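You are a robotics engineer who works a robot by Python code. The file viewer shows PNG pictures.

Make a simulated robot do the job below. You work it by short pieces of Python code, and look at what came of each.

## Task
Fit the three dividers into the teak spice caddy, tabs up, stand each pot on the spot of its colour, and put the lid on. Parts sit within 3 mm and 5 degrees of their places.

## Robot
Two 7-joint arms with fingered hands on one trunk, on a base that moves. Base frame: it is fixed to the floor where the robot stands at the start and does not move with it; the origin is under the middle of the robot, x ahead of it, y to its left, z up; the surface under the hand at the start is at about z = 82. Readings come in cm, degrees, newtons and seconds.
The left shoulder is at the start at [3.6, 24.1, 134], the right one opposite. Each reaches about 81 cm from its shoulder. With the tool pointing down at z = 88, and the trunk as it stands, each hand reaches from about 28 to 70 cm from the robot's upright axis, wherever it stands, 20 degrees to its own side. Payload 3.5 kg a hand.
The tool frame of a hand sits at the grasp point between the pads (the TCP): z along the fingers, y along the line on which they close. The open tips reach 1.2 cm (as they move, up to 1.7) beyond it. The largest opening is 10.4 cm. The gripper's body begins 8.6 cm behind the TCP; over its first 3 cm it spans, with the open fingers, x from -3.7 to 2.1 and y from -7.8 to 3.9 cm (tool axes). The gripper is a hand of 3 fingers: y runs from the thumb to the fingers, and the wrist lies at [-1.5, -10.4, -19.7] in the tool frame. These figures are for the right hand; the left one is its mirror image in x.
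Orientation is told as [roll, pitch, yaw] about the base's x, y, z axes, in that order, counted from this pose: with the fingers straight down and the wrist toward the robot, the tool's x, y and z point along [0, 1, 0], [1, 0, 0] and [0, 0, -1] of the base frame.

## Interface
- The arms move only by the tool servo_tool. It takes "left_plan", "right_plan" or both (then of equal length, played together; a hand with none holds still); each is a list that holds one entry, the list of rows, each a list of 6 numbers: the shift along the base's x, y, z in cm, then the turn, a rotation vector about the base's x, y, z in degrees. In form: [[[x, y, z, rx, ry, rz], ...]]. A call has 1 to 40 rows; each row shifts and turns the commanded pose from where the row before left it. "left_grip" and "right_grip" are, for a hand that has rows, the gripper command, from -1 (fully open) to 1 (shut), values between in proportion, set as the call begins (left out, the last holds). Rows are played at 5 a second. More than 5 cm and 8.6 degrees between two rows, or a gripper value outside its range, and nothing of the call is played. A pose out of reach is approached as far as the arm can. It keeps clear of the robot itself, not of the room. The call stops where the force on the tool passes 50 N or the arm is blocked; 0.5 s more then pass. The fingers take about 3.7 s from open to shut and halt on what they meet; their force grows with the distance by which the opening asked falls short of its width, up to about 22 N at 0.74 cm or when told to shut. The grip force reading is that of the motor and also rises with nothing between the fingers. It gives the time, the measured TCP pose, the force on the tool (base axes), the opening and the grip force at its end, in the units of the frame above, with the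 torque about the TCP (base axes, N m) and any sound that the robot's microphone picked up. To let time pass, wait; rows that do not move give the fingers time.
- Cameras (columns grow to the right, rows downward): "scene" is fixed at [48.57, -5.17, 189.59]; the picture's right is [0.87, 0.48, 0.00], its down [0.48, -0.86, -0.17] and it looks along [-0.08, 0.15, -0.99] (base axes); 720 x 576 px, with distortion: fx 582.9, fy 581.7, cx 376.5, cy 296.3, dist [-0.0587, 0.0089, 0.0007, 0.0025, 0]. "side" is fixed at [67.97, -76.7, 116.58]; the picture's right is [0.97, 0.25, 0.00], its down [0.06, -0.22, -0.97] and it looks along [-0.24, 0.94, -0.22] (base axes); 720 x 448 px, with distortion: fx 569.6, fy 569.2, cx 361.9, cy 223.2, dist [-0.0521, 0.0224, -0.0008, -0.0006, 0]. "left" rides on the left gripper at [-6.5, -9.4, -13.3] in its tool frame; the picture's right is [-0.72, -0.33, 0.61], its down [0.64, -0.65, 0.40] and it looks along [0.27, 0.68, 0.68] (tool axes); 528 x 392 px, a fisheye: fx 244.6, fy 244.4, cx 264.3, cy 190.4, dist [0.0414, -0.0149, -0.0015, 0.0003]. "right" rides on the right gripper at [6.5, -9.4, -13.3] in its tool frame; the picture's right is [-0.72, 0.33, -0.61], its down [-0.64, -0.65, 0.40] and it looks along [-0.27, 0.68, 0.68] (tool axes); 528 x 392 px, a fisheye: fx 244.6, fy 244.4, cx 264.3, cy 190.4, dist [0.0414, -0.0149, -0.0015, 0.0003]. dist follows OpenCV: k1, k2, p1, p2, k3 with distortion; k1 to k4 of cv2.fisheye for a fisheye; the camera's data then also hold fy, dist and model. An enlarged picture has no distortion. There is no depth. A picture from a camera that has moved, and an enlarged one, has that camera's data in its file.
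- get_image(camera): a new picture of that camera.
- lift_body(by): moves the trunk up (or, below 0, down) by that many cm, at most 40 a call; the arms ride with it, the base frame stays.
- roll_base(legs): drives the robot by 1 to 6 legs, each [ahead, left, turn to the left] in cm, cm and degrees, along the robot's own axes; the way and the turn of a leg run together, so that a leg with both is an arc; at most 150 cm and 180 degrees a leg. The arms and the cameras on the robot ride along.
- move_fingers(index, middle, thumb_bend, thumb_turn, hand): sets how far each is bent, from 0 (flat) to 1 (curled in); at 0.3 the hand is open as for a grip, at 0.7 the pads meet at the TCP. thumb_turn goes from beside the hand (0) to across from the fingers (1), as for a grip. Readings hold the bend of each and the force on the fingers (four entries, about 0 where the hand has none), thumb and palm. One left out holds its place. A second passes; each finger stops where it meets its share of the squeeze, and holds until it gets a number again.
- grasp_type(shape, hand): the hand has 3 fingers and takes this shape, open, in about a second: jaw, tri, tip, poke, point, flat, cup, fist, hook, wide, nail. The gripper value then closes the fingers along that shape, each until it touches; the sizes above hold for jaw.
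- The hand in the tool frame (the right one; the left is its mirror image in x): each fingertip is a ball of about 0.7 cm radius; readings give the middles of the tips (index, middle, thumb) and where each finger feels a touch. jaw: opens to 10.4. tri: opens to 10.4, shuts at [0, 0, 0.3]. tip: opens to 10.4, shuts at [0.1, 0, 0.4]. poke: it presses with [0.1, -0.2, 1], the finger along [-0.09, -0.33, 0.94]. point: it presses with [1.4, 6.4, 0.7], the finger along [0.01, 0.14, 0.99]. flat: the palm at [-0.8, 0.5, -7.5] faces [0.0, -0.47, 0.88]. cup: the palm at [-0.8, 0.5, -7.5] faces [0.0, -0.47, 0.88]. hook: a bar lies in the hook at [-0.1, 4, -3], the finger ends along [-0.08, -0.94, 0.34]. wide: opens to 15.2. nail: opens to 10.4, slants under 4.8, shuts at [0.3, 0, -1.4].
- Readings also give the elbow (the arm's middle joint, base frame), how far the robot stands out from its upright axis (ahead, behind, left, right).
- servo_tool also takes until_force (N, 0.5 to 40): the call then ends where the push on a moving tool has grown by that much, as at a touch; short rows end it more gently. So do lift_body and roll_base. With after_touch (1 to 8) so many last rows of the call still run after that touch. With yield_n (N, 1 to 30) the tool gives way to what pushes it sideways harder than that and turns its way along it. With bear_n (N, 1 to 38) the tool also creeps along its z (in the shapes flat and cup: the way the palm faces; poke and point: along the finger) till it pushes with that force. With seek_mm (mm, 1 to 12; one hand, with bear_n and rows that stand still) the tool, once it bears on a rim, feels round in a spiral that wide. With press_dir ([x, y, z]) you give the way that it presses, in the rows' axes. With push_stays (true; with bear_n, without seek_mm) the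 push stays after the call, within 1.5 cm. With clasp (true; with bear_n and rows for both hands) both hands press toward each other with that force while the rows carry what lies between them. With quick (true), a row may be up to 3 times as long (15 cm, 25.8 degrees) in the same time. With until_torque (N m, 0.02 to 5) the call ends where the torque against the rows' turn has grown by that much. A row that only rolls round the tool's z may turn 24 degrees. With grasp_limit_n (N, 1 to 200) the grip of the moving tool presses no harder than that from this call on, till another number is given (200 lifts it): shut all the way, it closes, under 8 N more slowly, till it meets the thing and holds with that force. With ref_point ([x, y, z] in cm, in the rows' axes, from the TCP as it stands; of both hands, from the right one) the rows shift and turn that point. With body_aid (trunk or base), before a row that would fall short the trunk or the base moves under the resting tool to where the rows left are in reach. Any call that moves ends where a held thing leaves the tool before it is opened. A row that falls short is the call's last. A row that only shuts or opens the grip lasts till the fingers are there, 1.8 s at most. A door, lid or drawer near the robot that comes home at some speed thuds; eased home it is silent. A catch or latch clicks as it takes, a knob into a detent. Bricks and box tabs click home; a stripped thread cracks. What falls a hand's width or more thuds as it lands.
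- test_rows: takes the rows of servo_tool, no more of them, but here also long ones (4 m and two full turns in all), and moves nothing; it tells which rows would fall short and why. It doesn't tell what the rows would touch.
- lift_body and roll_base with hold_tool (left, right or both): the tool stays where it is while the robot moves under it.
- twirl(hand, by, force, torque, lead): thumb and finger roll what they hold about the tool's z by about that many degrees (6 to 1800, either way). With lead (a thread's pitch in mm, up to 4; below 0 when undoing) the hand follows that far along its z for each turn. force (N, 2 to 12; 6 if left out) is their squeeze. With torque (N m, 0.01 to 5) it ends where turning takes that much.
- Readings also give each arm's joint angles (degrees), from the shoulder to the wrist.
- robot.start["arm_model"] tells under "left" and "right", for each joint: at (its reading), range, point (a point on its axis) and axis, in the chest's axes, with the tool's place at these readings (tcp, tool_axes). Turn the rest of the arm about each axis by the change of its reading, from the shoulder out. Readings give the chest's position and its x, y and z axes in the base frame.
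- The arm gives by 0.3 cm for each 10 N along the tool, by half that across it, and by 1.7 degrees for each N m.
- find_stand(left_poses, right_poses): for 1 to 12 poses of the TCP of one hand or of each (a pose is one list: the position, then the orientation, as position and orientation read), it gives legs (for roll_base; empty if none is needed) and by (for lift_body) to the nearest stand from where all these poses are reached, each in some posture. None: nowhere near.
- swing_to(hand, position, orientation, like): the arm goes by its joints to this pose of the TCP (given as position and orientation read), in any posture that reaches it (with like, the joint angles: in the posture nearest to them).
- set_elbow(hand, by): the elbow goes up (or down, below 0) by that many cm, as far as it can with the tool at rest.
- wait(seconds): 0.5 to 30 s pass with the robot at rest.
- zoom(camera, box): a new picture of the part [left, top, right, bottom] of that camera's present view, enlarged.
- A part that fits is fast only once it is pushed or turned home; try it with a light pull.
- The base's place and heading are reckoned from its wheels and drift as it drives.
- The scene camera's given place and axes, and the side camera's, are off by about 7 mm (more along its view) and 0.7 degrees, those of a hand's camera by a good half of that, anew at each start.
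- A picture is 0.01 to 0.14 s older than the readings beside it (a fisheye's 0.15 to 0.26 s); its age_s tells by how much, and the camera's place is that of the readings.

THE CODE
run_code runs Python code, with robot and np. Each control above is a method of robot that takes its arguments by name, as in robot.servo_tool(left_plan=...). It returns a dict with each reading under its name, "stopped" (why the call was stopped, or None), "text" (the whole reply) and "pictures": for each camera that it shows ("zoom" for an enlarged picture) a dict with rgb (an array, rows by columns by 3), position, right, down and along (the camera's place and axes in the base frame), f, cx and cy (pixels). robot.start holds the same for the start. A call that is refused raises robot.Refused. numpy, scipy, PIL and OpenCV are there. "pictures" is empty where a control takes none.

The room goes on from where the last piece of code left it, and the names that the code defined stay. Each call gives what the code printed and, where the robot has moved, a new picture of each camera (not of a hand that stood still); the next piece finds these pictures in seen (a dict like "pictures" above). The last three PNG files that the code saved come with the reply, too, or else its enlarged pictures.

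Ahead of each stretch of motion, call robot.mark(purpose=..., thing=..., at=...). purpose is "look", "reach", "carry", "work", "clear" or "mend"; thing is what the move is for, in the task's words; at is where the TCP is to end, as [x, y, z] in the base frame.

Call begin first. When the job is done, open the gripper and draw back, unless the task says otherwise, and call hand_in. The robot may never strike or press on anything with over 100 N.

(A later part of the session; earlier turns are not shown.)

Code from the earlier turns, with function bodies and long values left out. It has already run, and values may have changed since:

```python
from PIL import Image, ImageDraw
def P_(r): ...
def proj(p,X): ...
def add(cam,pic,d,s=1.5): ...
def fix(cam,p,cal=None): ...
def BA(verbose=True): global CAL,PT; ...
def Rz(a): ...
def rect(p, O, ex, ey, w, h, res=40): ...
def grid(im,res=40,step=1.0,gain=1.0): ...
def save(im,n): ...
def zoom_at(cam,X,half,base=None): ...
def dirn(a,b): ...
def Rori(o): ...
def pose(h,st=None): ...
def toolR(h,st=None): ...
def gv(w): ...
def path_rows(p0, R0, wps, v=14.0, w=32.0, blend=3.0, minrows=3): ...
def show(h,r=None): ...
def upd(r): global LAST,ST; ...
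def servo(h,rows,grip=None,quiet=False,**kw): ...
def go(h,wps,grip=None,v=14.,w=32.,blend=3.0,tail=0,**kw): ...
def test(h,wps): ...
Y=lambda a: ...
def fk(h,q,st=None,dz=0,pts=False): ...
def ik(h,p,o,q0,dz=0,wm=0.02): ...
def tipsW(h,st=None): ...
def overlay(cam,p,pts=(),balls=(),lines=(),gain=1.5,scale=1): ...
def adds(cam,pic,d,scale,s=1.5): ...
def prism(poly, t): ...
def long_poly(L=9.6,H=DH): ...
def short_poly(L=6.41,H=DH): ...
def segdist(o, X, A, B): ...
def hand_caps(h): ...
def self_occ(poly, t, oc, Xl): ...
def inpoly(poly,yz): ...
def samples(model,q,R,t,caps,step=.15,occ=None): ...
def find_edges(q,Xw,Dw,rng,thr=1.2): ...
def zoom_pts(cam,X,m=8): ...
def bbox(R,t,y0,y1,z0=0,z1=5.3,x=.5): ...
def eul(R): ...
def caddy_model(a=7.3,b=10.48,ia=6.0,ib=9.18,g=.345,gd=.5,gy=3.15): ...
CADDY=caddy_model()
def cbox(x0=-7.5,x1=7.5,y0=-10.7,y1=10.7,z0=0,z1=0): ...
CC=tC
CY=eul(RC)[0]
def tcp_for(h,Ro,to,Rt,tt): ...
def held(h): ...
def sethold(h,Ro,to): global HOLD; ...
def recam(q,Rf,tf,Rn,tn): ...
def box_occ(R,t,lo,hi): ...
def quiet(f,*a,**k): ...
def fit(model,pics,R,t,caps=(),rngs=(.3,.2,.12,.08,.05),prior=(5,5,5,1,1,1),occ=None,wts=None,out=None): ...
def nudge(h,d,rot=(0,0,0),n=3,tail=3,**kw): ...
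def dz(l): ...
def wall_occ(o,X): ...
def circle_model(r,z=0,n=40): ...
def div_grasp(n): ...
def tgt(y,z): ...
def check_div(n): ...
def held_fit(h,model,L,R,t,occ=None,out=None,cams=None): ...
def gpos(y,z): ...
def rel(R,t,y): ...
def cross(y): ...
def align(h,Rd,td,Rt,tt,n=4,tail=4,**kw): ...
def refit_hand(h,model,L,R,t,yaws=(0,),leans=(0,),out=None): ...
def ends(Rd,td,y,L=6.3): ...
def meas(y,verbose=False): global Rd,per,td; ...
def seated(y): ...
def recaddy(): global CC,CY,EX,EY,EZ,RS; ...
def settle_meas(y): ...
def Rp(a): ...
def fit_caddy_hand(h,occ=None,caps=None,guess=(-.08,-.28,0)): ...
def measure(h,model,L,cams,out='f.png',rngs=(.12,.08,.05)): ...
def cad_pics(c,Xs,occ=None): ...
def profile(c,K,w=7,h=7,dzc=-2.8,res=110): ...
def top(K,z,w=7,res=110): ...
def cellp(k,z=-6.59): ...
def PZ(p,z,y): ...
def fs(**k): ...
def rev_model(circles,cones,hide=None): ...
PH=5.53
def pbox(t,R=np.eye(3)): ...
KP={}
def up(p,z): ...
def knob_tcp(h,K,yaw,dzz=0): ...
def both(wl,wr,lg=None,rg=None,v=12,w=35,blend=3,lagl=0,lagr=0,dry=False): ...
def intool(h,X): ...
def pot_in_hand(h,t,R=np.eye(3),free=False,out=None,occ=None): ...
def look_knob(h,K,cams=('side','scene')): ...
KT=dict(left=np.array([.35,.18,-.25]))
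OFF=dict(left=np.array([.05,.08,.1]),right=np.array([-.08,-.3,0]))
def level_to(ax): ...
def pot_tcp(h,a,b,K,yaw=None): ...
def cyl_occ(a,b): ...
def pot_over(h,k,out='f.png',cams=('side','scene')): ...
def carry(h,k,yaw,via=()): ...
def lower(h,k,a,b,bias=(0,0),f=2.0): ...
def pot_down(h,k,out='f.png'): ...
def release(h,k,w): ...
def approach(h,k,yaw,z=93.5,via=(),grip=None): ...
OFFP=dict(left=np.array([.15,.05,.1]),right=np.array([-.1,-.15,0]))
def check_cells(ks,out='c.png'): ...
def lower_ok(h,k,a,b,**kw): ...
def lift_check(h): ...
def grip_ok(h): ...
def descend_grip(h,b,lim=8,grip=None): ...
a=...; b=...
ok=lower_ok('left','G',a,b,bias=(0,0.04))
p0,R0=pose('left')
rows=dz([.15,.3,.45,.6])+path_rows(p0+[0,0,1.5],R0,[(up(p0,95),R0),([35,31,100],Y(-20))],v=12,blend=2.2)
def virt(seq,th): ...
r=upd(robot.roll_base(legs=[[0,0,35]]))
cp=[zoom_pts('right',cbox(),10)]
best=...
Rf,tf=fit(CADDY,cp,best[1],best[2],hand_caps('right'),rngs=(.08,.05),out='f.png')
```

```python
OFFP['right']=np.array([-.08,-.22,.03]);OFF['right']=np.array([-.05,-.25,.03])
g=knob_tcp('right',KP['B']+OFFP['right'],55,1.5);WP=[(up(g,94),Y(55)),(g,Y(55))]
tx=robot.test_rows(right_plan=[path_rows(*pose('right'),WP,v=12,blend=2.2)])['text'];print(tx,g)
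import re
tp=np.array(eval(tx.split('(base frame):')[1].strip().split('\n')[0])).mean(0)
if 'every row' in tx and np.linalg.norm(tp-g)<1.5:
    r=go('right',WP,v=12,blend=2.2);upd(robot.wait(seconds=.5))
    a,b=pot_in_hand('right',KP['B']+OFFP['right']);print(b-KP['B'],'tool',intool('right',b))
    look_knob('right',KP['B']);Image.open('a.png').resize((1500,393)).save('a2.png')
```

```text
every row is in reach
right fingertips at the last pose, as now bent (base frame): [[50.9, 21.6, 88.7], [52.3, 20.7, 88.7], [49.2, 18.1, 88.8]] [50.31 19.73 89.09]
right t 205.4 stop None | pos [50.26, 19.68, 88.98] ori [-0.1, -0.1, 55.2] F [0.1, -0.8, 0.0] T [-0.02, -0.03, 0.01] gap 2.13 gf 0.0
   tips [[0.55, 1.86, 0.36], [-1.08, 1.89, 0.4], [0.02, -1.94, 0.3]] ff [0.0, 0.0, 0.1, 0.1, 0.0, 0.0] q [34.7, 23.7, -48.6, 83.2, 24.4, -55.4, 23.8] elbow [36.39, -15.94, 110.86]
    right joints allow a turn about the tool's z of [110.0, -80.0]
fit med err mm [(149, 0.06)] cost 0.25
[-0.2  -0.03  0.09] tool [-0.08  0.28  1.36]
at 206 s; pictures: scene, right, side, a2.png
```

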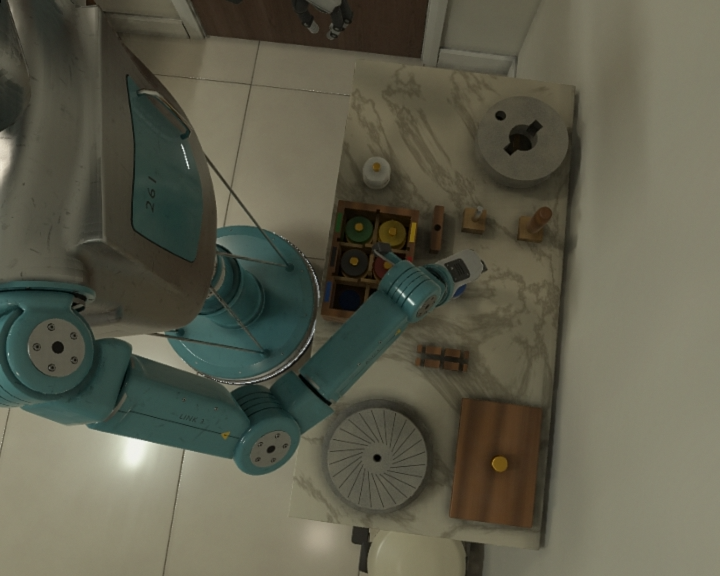

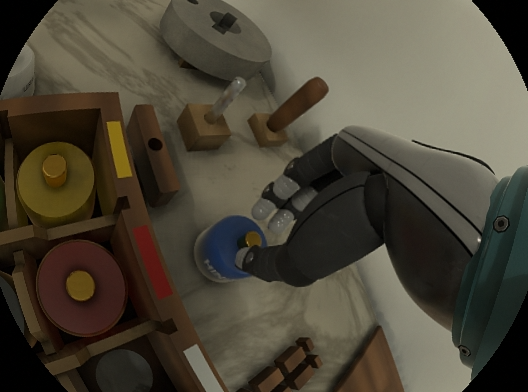

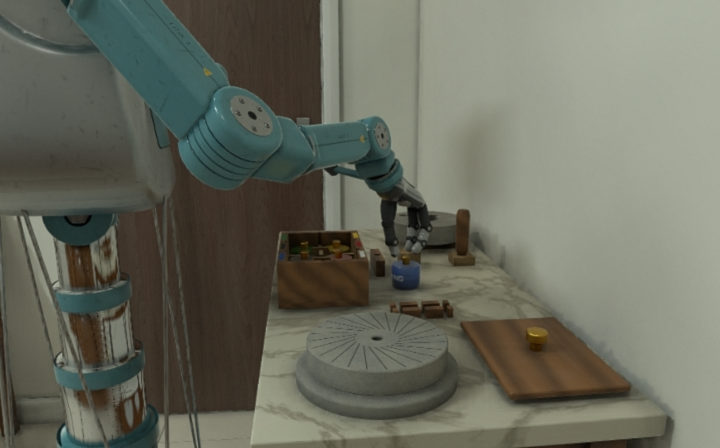

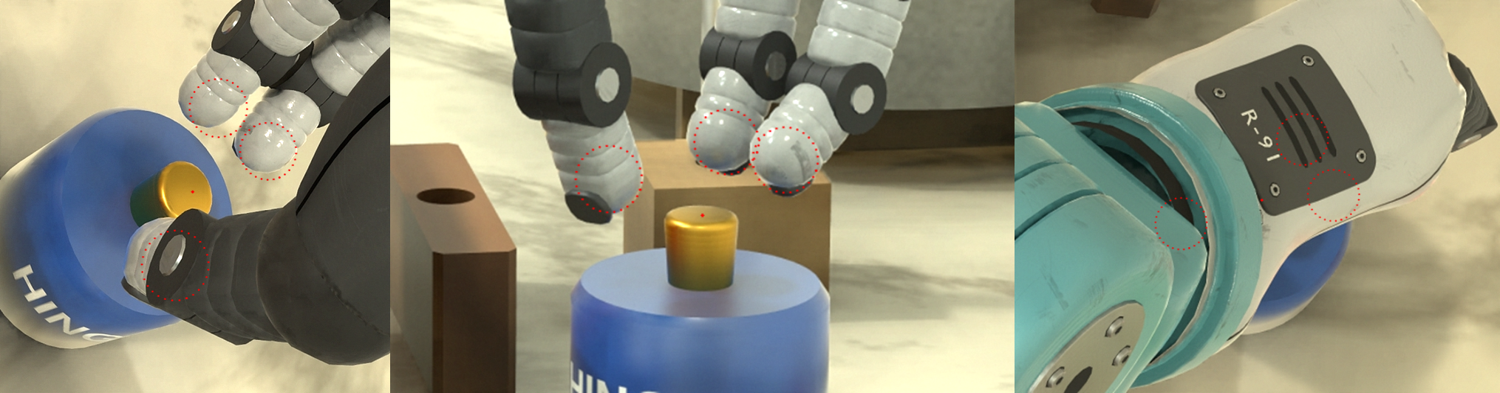

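```python
KT['right']=np.array([-.18,-.03,-.14])
if descend_grip('right',b):
    robot.mark(purpose='carry',thing='blue pot',at=[float(x) for x in up(cellp('B'),88.8)])
    if carry('right','B',70): a,b=pot_over('right','B')
```

```text
right t 207.3 stop None | pos [50.53, 20.11, 87.6] ori [-0.1, -0.1, 55.2] F [-0.9, -0.3, 0.2] T [-0.03, -0.01, -0.01] gap 2.13 gf 0.1
   tips [[0.55, 1.86, 0.36], [-1.08, 1.89, 0.4], [0.02, -1.94, 0.3]] ff [0.0, 0.0, 0.0, 0.0, 0.0, 0.0] q [34.7, 22.2, -49.0, 79.4, 24.0, -52.8, 23.0] elbow [35.99, -15.54, 110.5]
    right joints allow a turn about the tool's z of [100.0, -70.0]
[2.8, 4.1, 0.1, 0.0, 5.6, 0.1] 5.9 [[0.49, 0.73, 0.4], [-1.05, 1.2, 0.32], [0.05, -1.0, 0.31]]
fit med err mm [(129, 0.04)] cost 0.146
held [-0.   -0.05  0.02] [-0.38  0.08  0.04]
right t 213.1 stop None | pos [35.09, 8.18, 95.89] ori [0.2, 0.0, 70.0] F [0.6, -1.1, -0.3] T [-0.07, -0.01, -0.02] gap 0.37 gf 8.0
   tips [[0.57, 0.55, 0.27], [-1.07, 1.25, 0.56], [0.01, -0.9, 0.27]] ff [4.8, 7.9, 0.1, 0.0, 6.9, 0.0] q [16.8, 46.6, -48.4, 131.9, 24.2, -67.0, 29.3] elbow [34.77, -30.11, 112.93]
    right_touch [[0.15, 0.53, 0.27], [-0.95, 0.94, 0.35], [-0.39, -0.45, 0.22]]
    right joints allow a turn about the tool's z of [80.0, -230.0]
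in tool [-0.32  0.21 -0.15] fit med err mm [(132, 0.01)] cost 0.062
caddy seen [20.6   0.1   0.01] [-0.19 -0.15  0.05] fit med err mm [(433, 0.03), (234, 0.02)] cost 0.071
tilt [4.09 0.65] bottom [-0.25 -0.22  7.19]
fit med err mm [(131, 0.11), (175, 0.13), (37, 0.14)] cost 0.595
tilt [4.52 0.8 ] bottom [-0.2  -0.22  7.09]
at 214 s; pictures: scene, right, side, f.png
```

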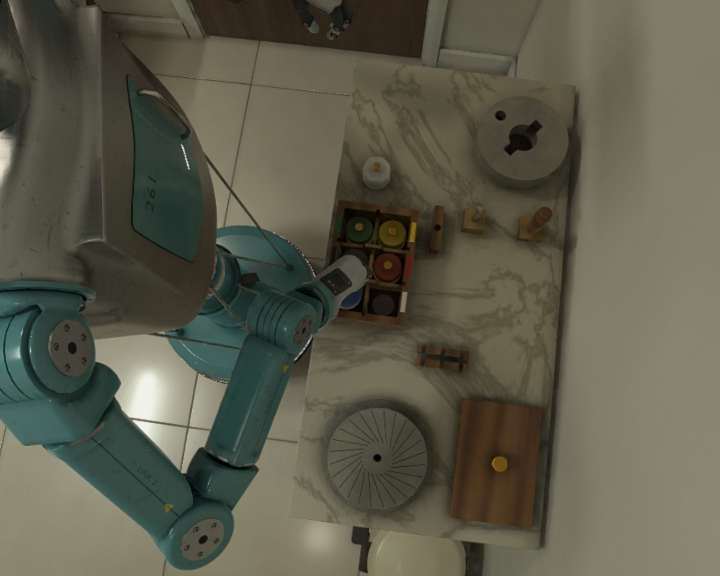

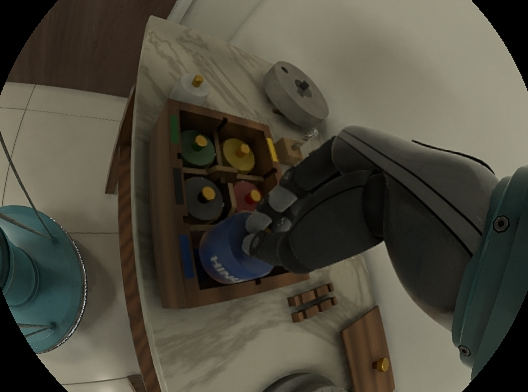

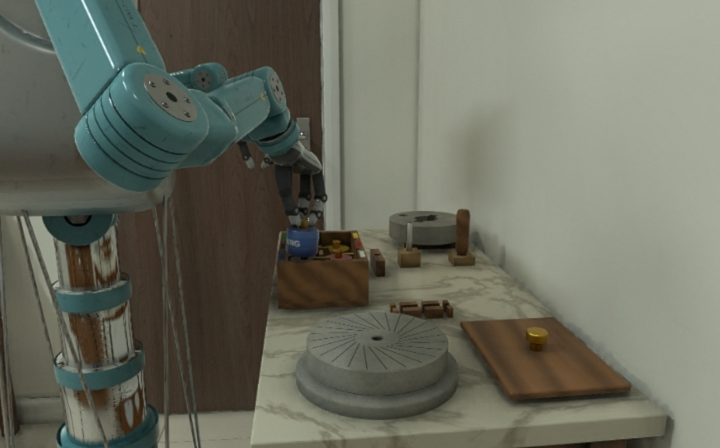

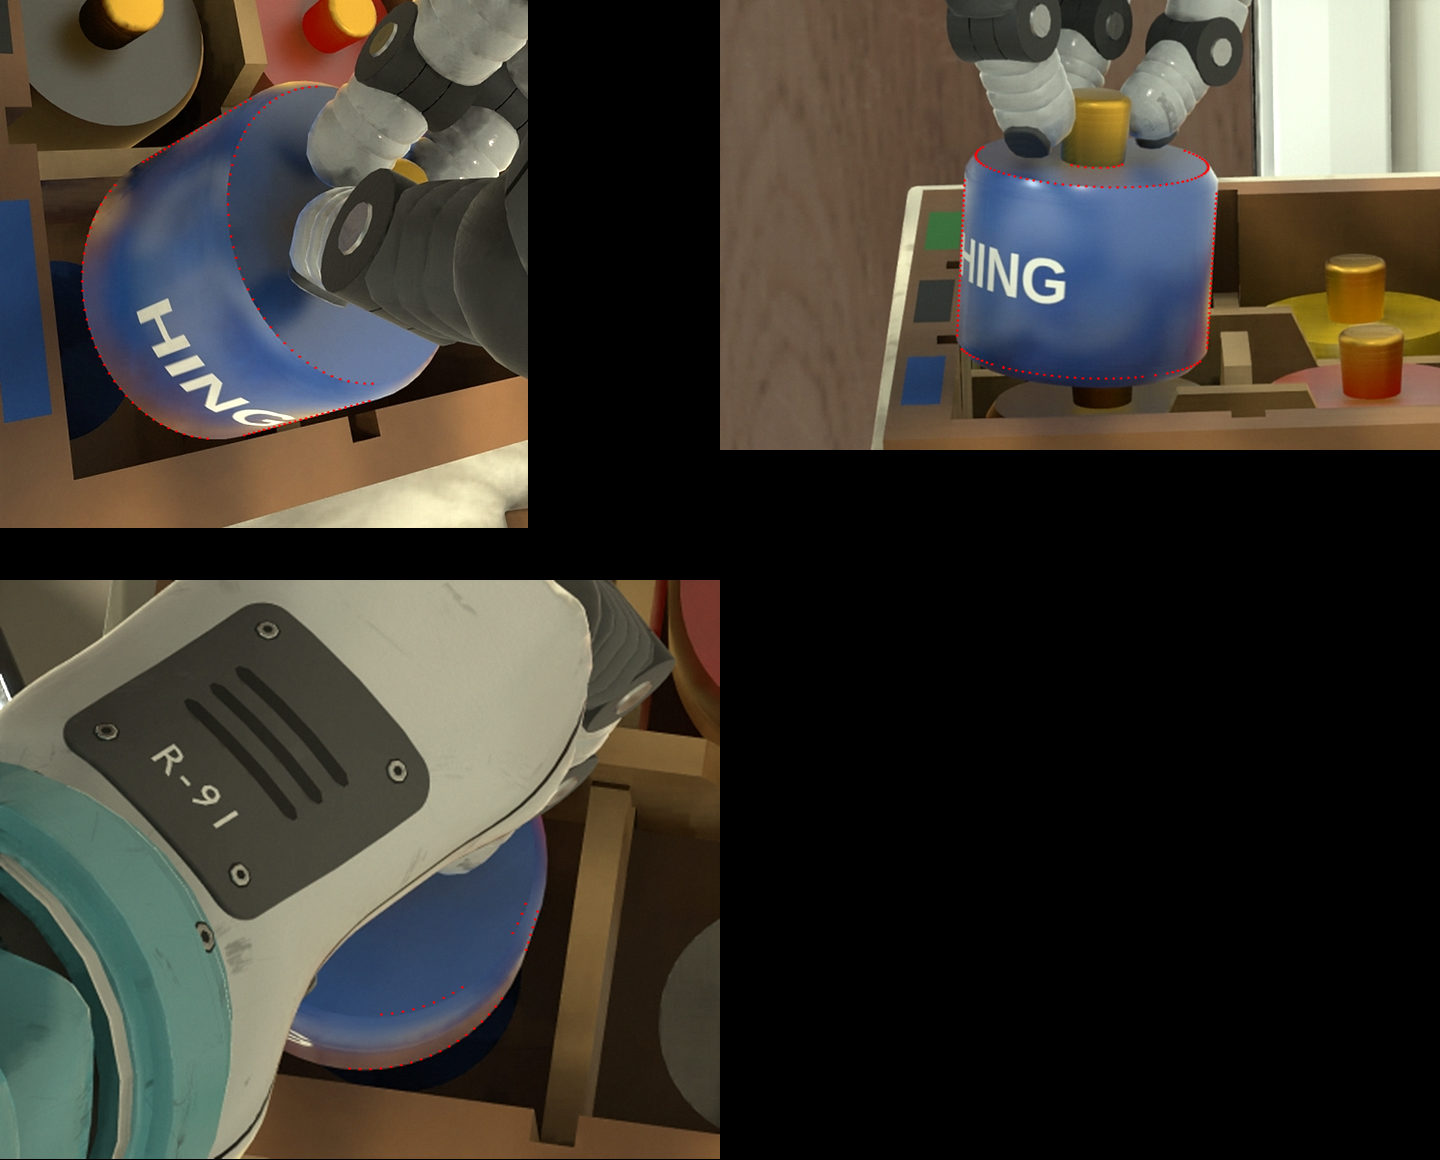

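```python
pT,RT=pot_tcp('right',a,b,cellp('B',.3+PH),79)
r=go('right',[(pT,RT)],v=3,w=20);upd(robot.wait(seconds=.5))
a,b=pot_over('right','B')
```

```text
right t 215.1 stop None | pos [34.96, 8.14, 95.76] ori [-2.7, -3.6, 78.7] F [-0.3, -0.8, -0.3] T [0.02, 0.01, -0.01] gap 0.39 gf 8.3
   tips [[0.57, 0.55, 0.27], [-1.07, 1.25, 0.56], [0.01, -0.9, 0.27]] ff [3.8, 7.7, 0.0, 0.0, 6.9, 0.0] q [16.4, 50.1, -50.2, 131.8, 25.0, -58.5, 21.7] elbow [34.86, -31.47, 114.12]
    right_touch [[0.15, 0.53, 0.36], [-0.89, 0.9, 0.44], [-0.33, -0.41, 0.28]]
    right joints allow a turn about the tool's z of [100.0, -260.0]
in tool [-0.3   0.14 -0.15] fit med err mm [(135, 0.03)] cost 0.368
caddy seen [20.5   0.01  0.07] [-0.24 -0.16  0.15] fit med err mm [(387, 0.03), (288, 0.02)] cost 0.072
tilt [ 0.11 -0.46] bottom [-0.05  0.01  6.93]
fit med err mm [(130, 0.07), (170, 0.12), (63, 0.33)] cost 0.673
tilt [ 0.46 -0.24] bottom [0.01 0.02 6.81]
at 216 s; pictures: scene, right, side, f.png
```

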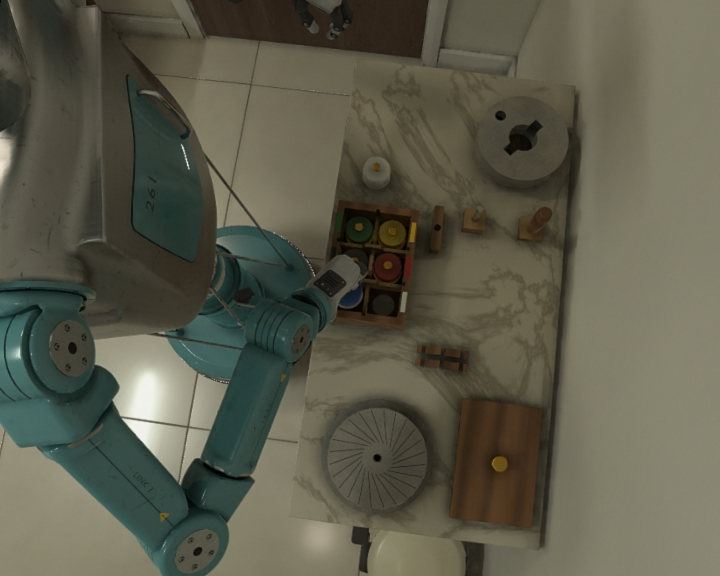

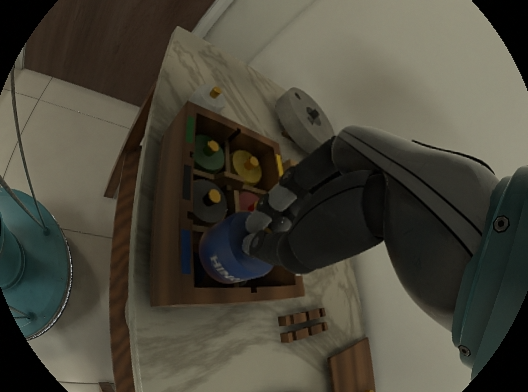

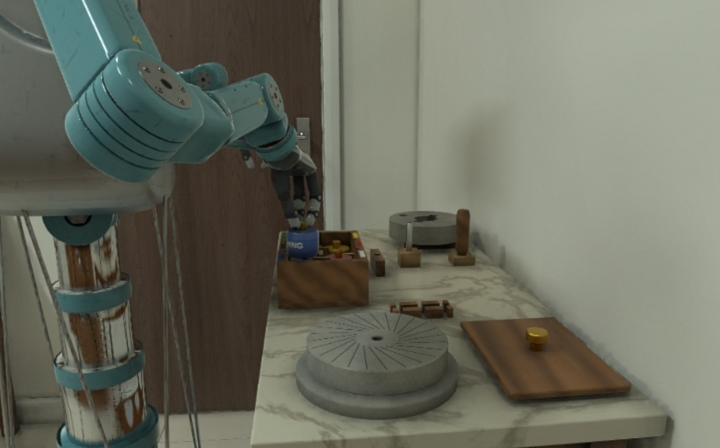

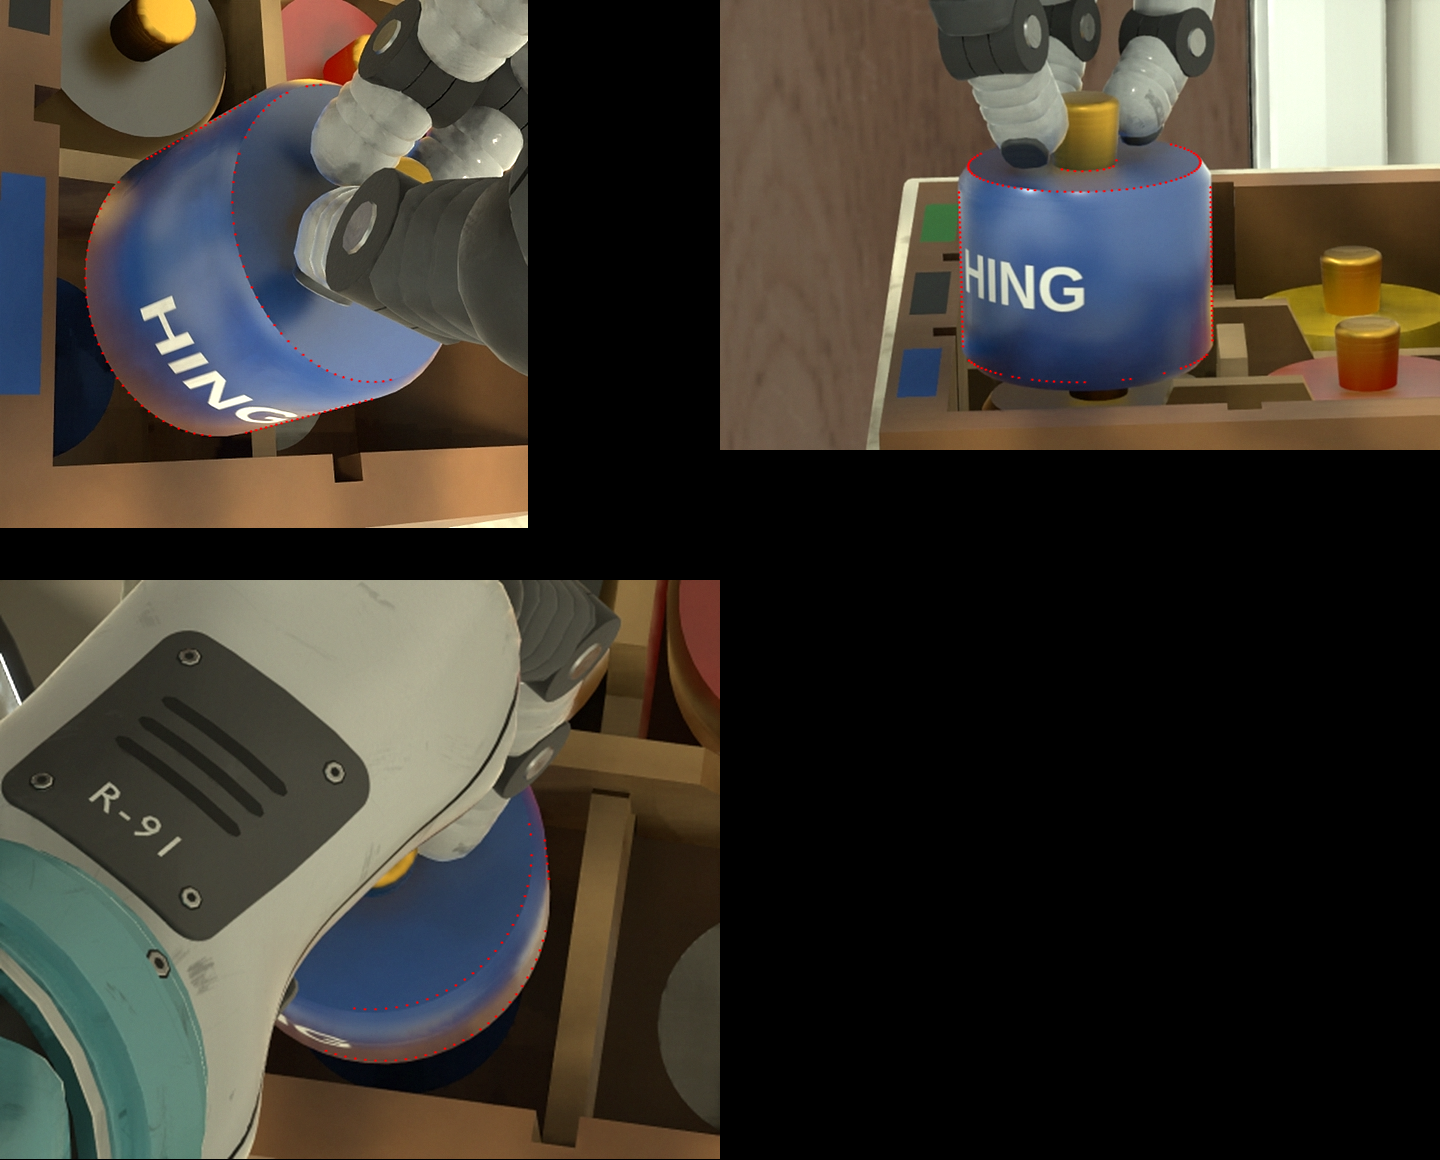

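```python
ok=lower_ok('right','B',a,b,bias=(0.02,0.0));print(ok)
if ok: r=release('right','B',1.65)
```

```text
right t 221.1 stop stopped in row 25 (right hand): the force on the tool changed by as much as was asked; the commanded pose now lies on the row's line, as far along as the tool got | pos [34.97, 8.19, 88.85] ori [-3.4, -3.6, 78.7] F [-0.2, 0.3, 1.3] T [0.0, 0.0, 0.01] gap 0.38 gf 8.2
   tips [[0.57, 0.55, 0.27], [-1.07, 1.25, 0.56], [0.01, -0.9, 0.27]] ff [3.7, 7.9, 0.0, 0.0, 7.2, 0.0] q [12.3, 46.6, -54.0, 120.5, 17.6, -48.1, 20.5] elbow [33.11, -31.0, 112.45]
    right_touch [[0.1, 0.45, 0.29], [-0.92, 0.91, 0.44], [-0.31, -0.4, 0.24]]
    right joints allow a turn about the tool's z of [90.0, -260.0]
    stopped in row 25 (right hand) the force on the tool changed by as much as was asked; the commanded pose now lies on the row's line, as far along as the tool got
went down 6.91 of 6.81
True
right t 222.6 stop None | pos [34.99, 8.21, 88.85] ori [-3.3, -3.4, 78.6] F [1.3, 0.7, -0.2] T [0.0, -0.02, 0.03] gap 1.59 gf 0.0
   tips [[0.64, 1.59, 0.4], [-1.13, 1.68, 0.43], [-0.05, -1.5, 0.32]] ff [0.1, 0.1, 0.1, 0.0, 0.5, 0.0] q [12.4, 46.6, -54.1, 120.4, 17.7, -48.1, 20.5] elbow [32.83, -31.09, 112.54]
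    right_mean force [0.13, -0.06, 0.49]
    right_touch [None, None, [0.74, -2.92, -1.22]]
    right joints allow a turn about the tool's z of [90.0, -260.0]
at 223 s; pictures: scene, right, side
```

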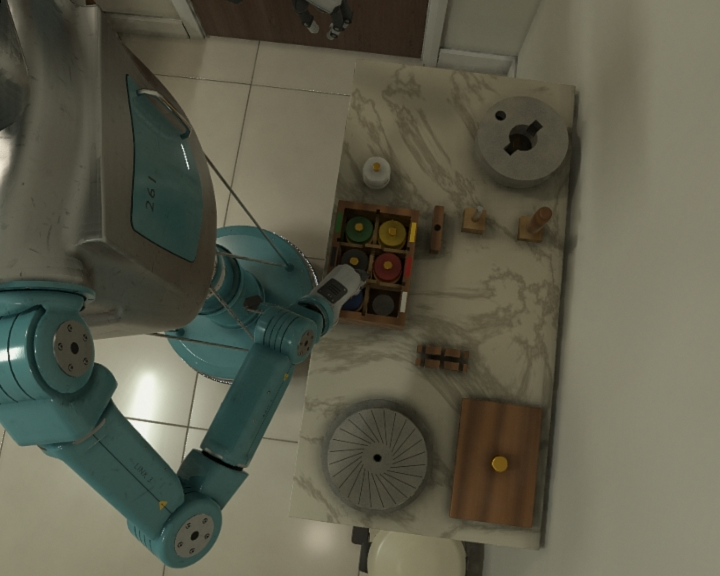

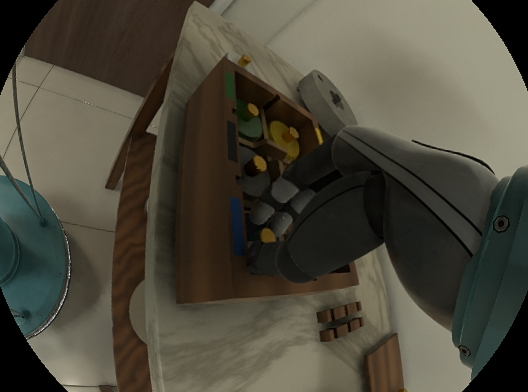

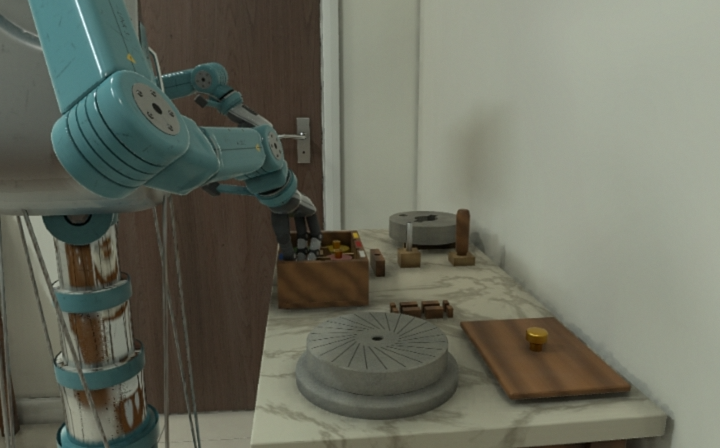

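```python
KP['W']=np.array([28.24,32.48,87.55]);OFFP['right']=np.array([-.15,-.12,.08])
r=servo('right',dz([.15,.3,.45,.6,.8]))
b=approach('right','W',95,grip=gv(2.45))
recaddy();check_cells('B')
```

```text
right t 223.9 stop None | pos [34.97, 7.92, 91.13] ori [-3.3, -3.5, 78.7] F [0.5, 0.3, -0.7] T [-0.02, 0.02, -0.04] gap 1.7 gf 0.1
   tips [[0.64, 1.59, 0.4], [-1.13, 1.68, 0.43], [0.01, -1.77, 0.3]] ff [0.0, 0.0, 0.0, 0.0, 0.0, 0.0] q [13.3, 48.1, -53.1, 124.5, 19.4, -51.4, 21.1] elbow [33.54, -30.98, 113.06]
    right joints allow a turn about the tool's z of [100.0, -260.0]
right t 227.5 stop None | pos [27.74, 32.44, 89.16] ori [-0.1, -0.2, 95.2] F [0.6, 0.2, -0.2] T [0.01, 0.03, 0.0] gap 2.42 gf 0.0
   tips [[0.57, 1.87, 0.39], [-1.1, 1.82, 0.37], [0.0, -1.99, 0.44]] ff [0.0, 0.1, 0.0, 0.0, 0.1, 0.0] q [38.4, 2.7, -64.7, 77.2, 32.5, -54.6, 0.9] elbow [31.63, -5.89, 110.44]
    right joints allow a turn about the tool's z of [40.0, -60.0]
fit med err mm [(151, 0.04)] cost 0.164
[-0.08 -0.36  0.27] tool [-0.39 -0.37  1.36]
caddy moved 0.01 [-0. -0.  0.] fit med err mm [(298, 0.18), (433, 0.05)] cost 0.515
B [0.05 0.14 0.  ] fit med err mm [(39, 0.19), (74, 0.27)] cost 1.385
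at 228 s; pictures: scene, right, side, f.png, c.png
```

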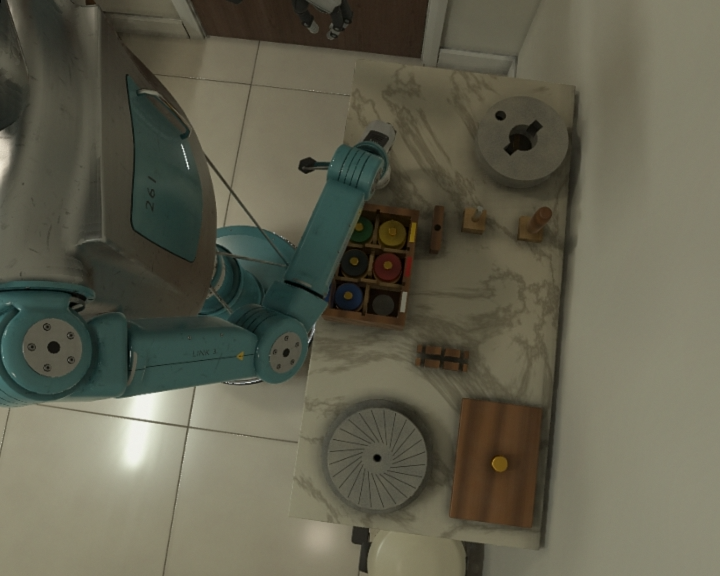

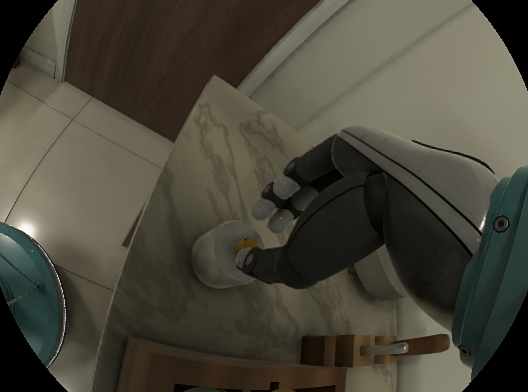

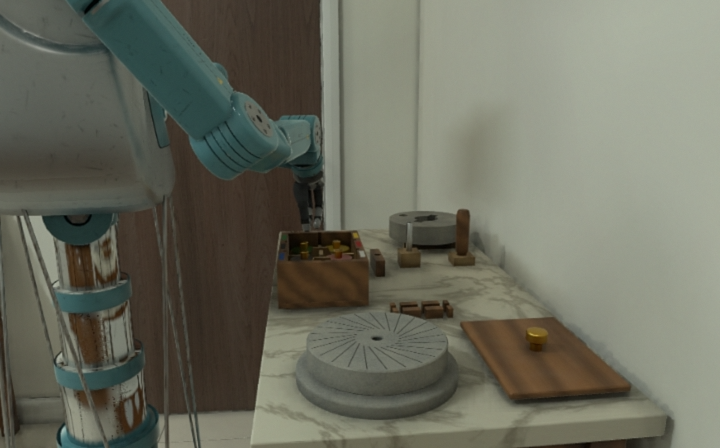

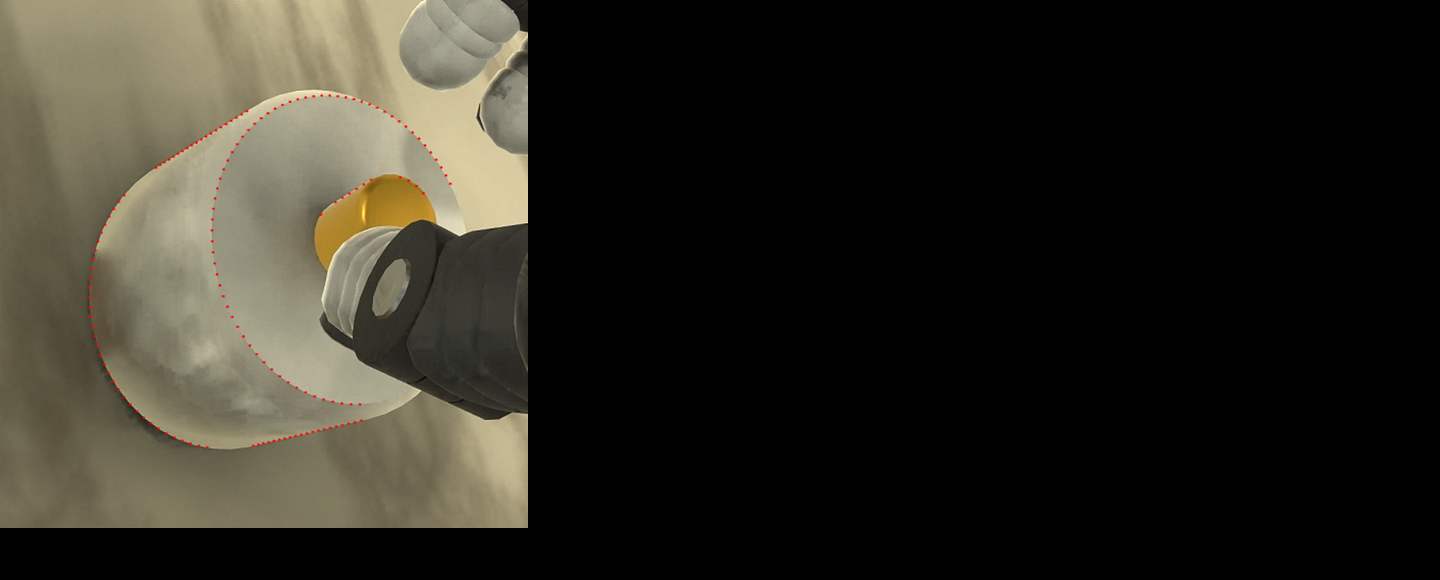

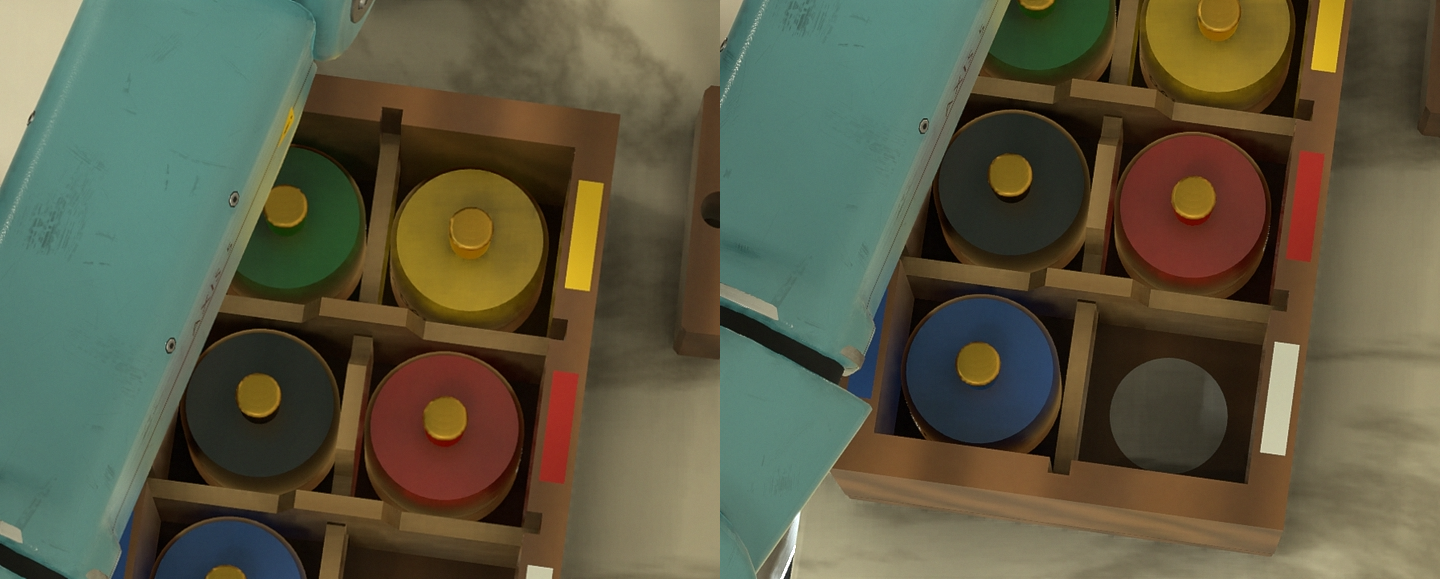

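```python
def check_cells(ks,out='c.png'):
    pics=quiet(cad_pics,'scene',[cbox(y0=-3.5),cbox(y1=3.5)])[0];TOPM=rev_model([(2.4,-1.36,'all'),(.65,-1.36,'near'),(.71,-.08,'far')],[],hide=(.73,-.3,-1.3))
    for k in ks:
        best=None
        for d in [(0,0,0),(.15,0,0),(-.15,0,0),(0,.15,0),(0,-.15,0)]:
            (a,b),s=quiet(fit,TOPM,pics,np.eye(3),cellp(k,-6.57+PH)+d,prior=(1e-3,1e-3,1e-3,.5,.5,1e-3),rngs=(.15,.1,.08))
            n=sum(x[0] for x in eval(s.split('mm')[1].split('cost')[0]));c=float(s.split('cost')[1])
            if best is None or n*(1.6-c)>best[0]: best=(n*(1.6-c),b,s)
        print(k,(best[1]-cellp(k,-6.57+PH))@Rz(CY),best[2].strip())
    if out: save(np.clip(np.hstack([q['rgb'] for q in pics])*1.5,0,255).astype(np.uint8),out)
check_cells('B',None)
KT['right']=np.array([-.25,0.0,-.22])
if descend_grip('right',b):
    robot.mark(purpose='carry',thing='white pot',at=[float(x) for x in up(cellp('W'),88.8)])
    if carry('right','W',163): a,b=pot_over('right','W')
```

```text
B [ 0.01 -0.04  0.  ] fit med err mm [(45, 0.04), (118, 0.03)] cost 0.25
right t 229.4 stop None | pos [27.97, 32.11, 87.62] ori [-0.1, -0.3, 95.2] F [-0.6, -0.5, 0.0] T [-0.03, -0.02, 0.01] gap 2.42 gf 0.1
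   tips [[0.57, 1.87, 0.39], [-1.1, 1.82, 0.37], [0.0, -1.99, 0.44]] ff [0.0, 0.0, 0.0, 0.0, 0.1, 0.1] q [37.5, 3.0, -65.0, 75.3, 32.6, -52.1, -0.3] elbow [31.25, -6.06, 110.05]
    right joints allow a turn about the tool's z of [40.0, -60.0]
[3.9, 2.4, 0.0, 0.1, 5.4, 0.1] 4.9 [[0.6, 0.68, 0.38], [-1.14, 0.99, 0.37], [0.01, -1.24, 0.33]]
fit med err mm [(128, 0.02)] cost 0.033
held [-0.    0.01 -0.02] [-0.25 -0.2  -0.11]
right t 235.8 stop None | pos [40.87, 10.33, 96.03] ori [0.1, -0.1, 162.9] F [-0.7, 0.1, -1.0] T [0.01, 0.0, -0.01] gap 0.62 gf 8.3
   tips [[0.69, 0.59, 0.39], [-1.14, 0.99, 0.37], [-0.08, -1.18, 0.25]] ff [3.6, 4.1, 0.1, 0.0, 6.5, 0.0] q [49.7, 33.7, -58.2, 83.5, 92.4, -88.8, -88.2] elbow [41.89, -17.85, 117.21]
    right_touch [[0.17, 0.47, 0.4], [-0.87, 0.6, 0.37], [-0.15, -0.62, 0.19]]
    right joints allow a turn about the tool's z of [190.0, -110.0]
in tool [-0.05 -0.28 -0.17] fit med err mm [(131, 0.02)] cost 0.093
caddy seen [20.46 -0.11  0.13] [ 0.16 -0.35  0.17] fit med err mm [(166, 0.02), (476, 0.02)] cost 0.075
tilt [-1.69  1.71] bottom [-0.22  0.05  7.18]
fit med err mm [(128, 0.1), (177, 0.08), (49, 0.22)] cost 0.473
tilt [-1.83  1.84] bottom [-0.23  0.07  7.1 ]
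at 236 s; pictures: scene, right, side, f.png
```

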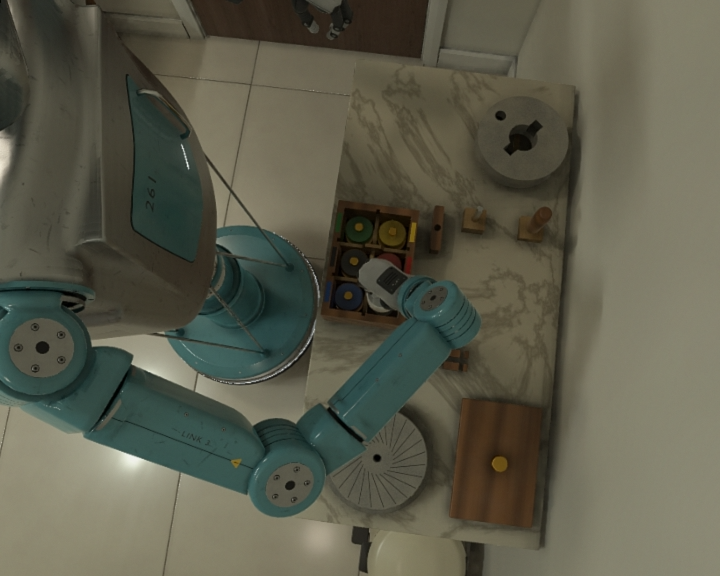

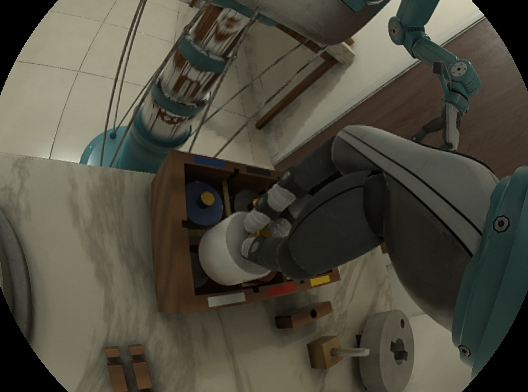

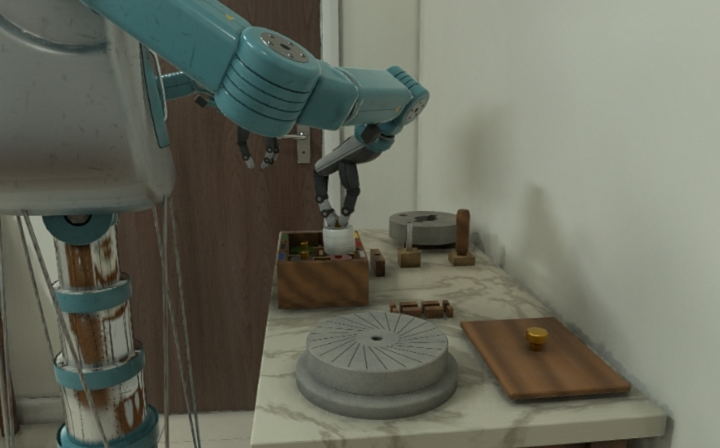

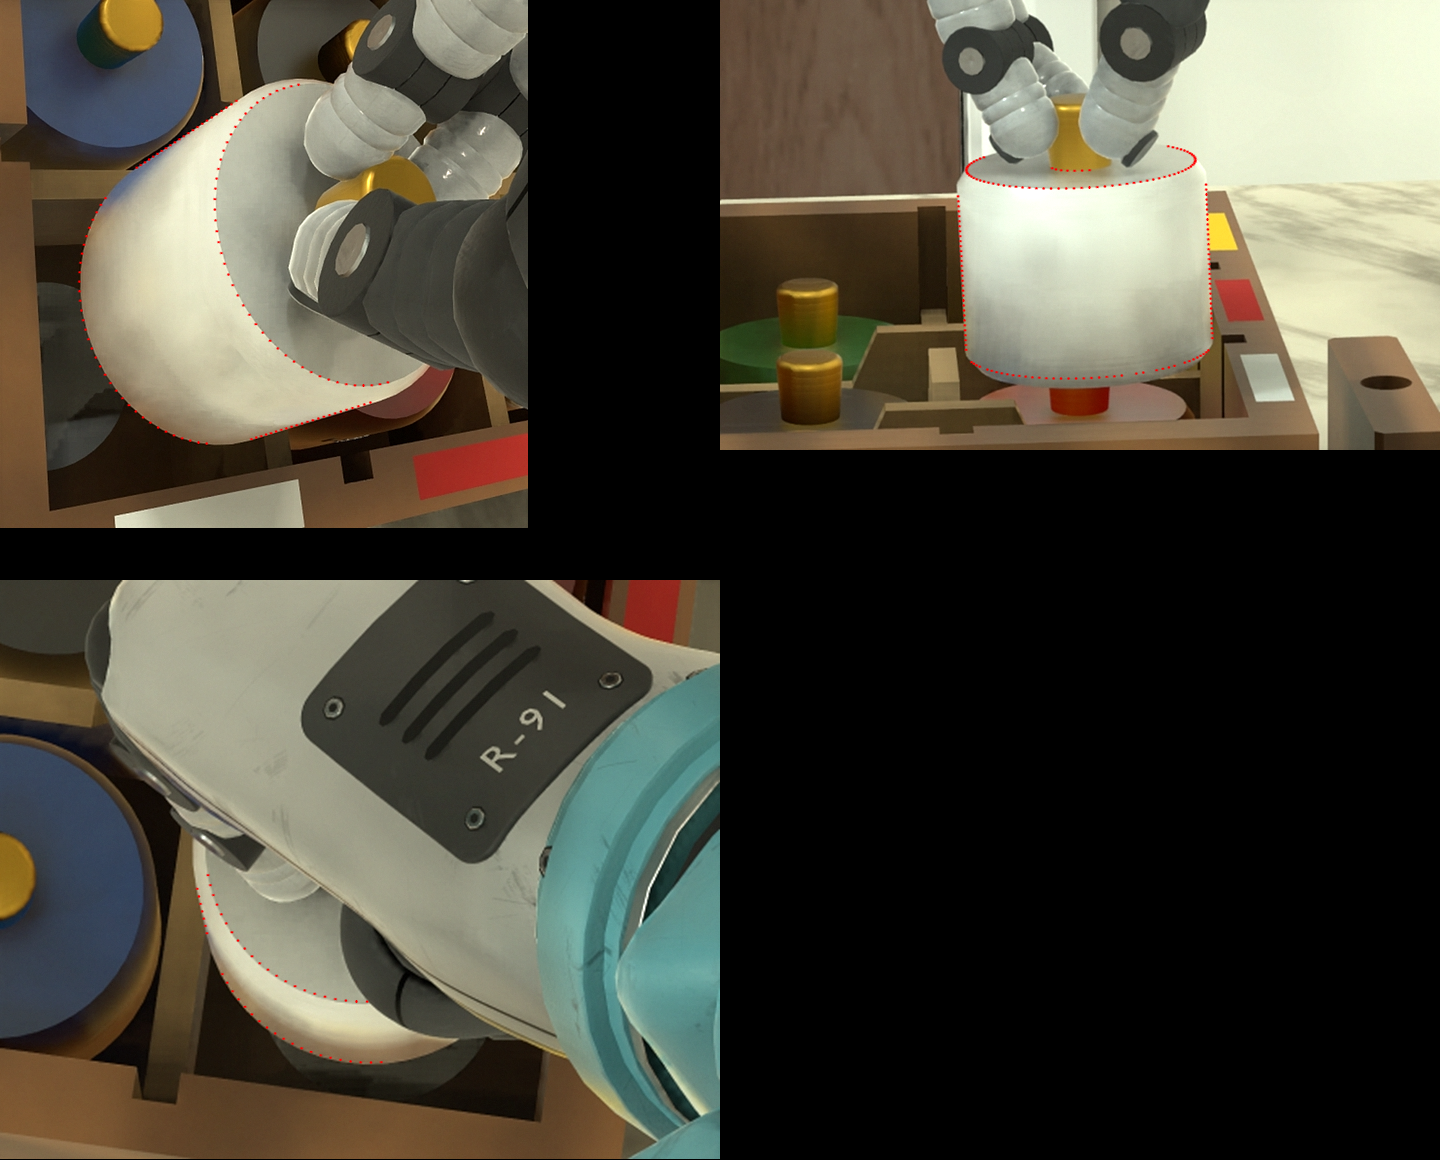

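```python
pT,RT=pot_tcp('right',a,b,cellp('W',.2+PH),159)
r=go('right',[(pT,RT)],v=3,w=20);upd(robot.wait(seconds=.5))
a,b=pot_over('right','W')
e=(b-a[:,2]*PH-cellp('W'))@Rz(CY)
if np.abs(e[:2]).max()<.25 and a[2,2]>np.cos(np.radians(2)):
    ok=lower_ok('right','W',a,b,bias=(-.02,0.0));print(ok)
    if ok: r=release('right','W',1.6)
```

```text
right t 237.5 stop None | pos [41.45, 10.08, 95.67] ori [-0.4, -2.9, 158.8] F [0.7, 0.3, -0.4] T [-0.05, 0.02, -0.01] gap 0.63 gf 7.9
   tips [[0.69, 0.59, 0.39], [-1.16, 1.0, 0.43], [-0.08, -1.18, 0.25]] ff [3.3, 4.3, 0.0, 0.0, 6.6, 0.1] q [48.0, 34.6, -56.2, 82.2, 94.4, -86.9, -88.4] elbow [41.68, -18.23, 116.9]
    right_touch [[0.2, 0.45, 0.34], [-0.85, 0.62, 0.28], [-0.2, -0.59, 0.24]]
    right joints allow a turn about the tool's z of [180.0, -110.0]
in tool [-0.27  0.15 -0.17] fit med err mm [(124, 0.02)] cost 0.059
caddy seen [20.43 -0.12  0.08] [ 0.02 -0.23  0.13] fit med err mm [(136, 0.02), (433, 0.02)] cost 0.073
tilt [-0.02 -0.59] bottom [0.01 0.06 6.86]
fit med err mm [(122, 0.1), (175, 0.1), (45, 0.42)] cost 0.586
tilt [-0.16 -0.39] bottom [0.01 0.07 6.8 ]
right t 243.5 stop stopped in row 25 (right hand): the force on the tool changed by as much as was asked; the commanded pose now lies on the row's line, as far along as the tool got | pos [41.29, 10.09, 88.94] ori [-0.1, -2.5, 158.8] F [0.4, 0.0, 0.7] T [0.03, 0.04, -0.02] gap 0.65 gf 7.5
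   tips [[0.69, 0.59, 0.39], [-1.16, 1.0, 0.43], [-0.08, -1.18, 0.25]] ff [3.6, 4.7, 0.0, 0.0, 6.9, 0.1] q [44.5, 29.8, -58.1, 70.6, 90.7, -82.7, -97.4] elbow [40.2, -16.71, 114.88]
    right_touch [[0.18, 0.29, 0.3], [-0.92, 0.61, 0.34], [-0.19, -0.6, 0.2]]
    right joints allow a turn about the tool's z of [190.0, -100.0]
    stopped in row 25 (right hand) the force on the tool changed by as much as was asked; the commanded pose now lies on the row's line, as far along as the tool got
went down 6.73 of 6.8
True
right t 244.9 stop None | pos [41.29, 10.09, 88.92] ori [-0.1, -2.5, 158.8] F [0.3, 0.0, -0.8] T [0.01, -0.01, 0.0] gap 1.7 gf 0.0
   tips [[0.58, 1.47, 0.41], [-1.09, 1.44, 0.4], [0.03, -1.51, 0.15]] ff [0.1, 0.0, 0.0, 0.0, 0.0, 0.0] q [44.5, 29.7, -58.1, 70.5, 90.7, -82.7, -97.4] elbow [40.2, -16.71, 114.88]
    right_mean force [0.03, -0.16, 0.19]
    right joints allow a turn about the tool's z of [190.0, -100.0]
at 245 s; pictures: scene, right, side, f.png
```

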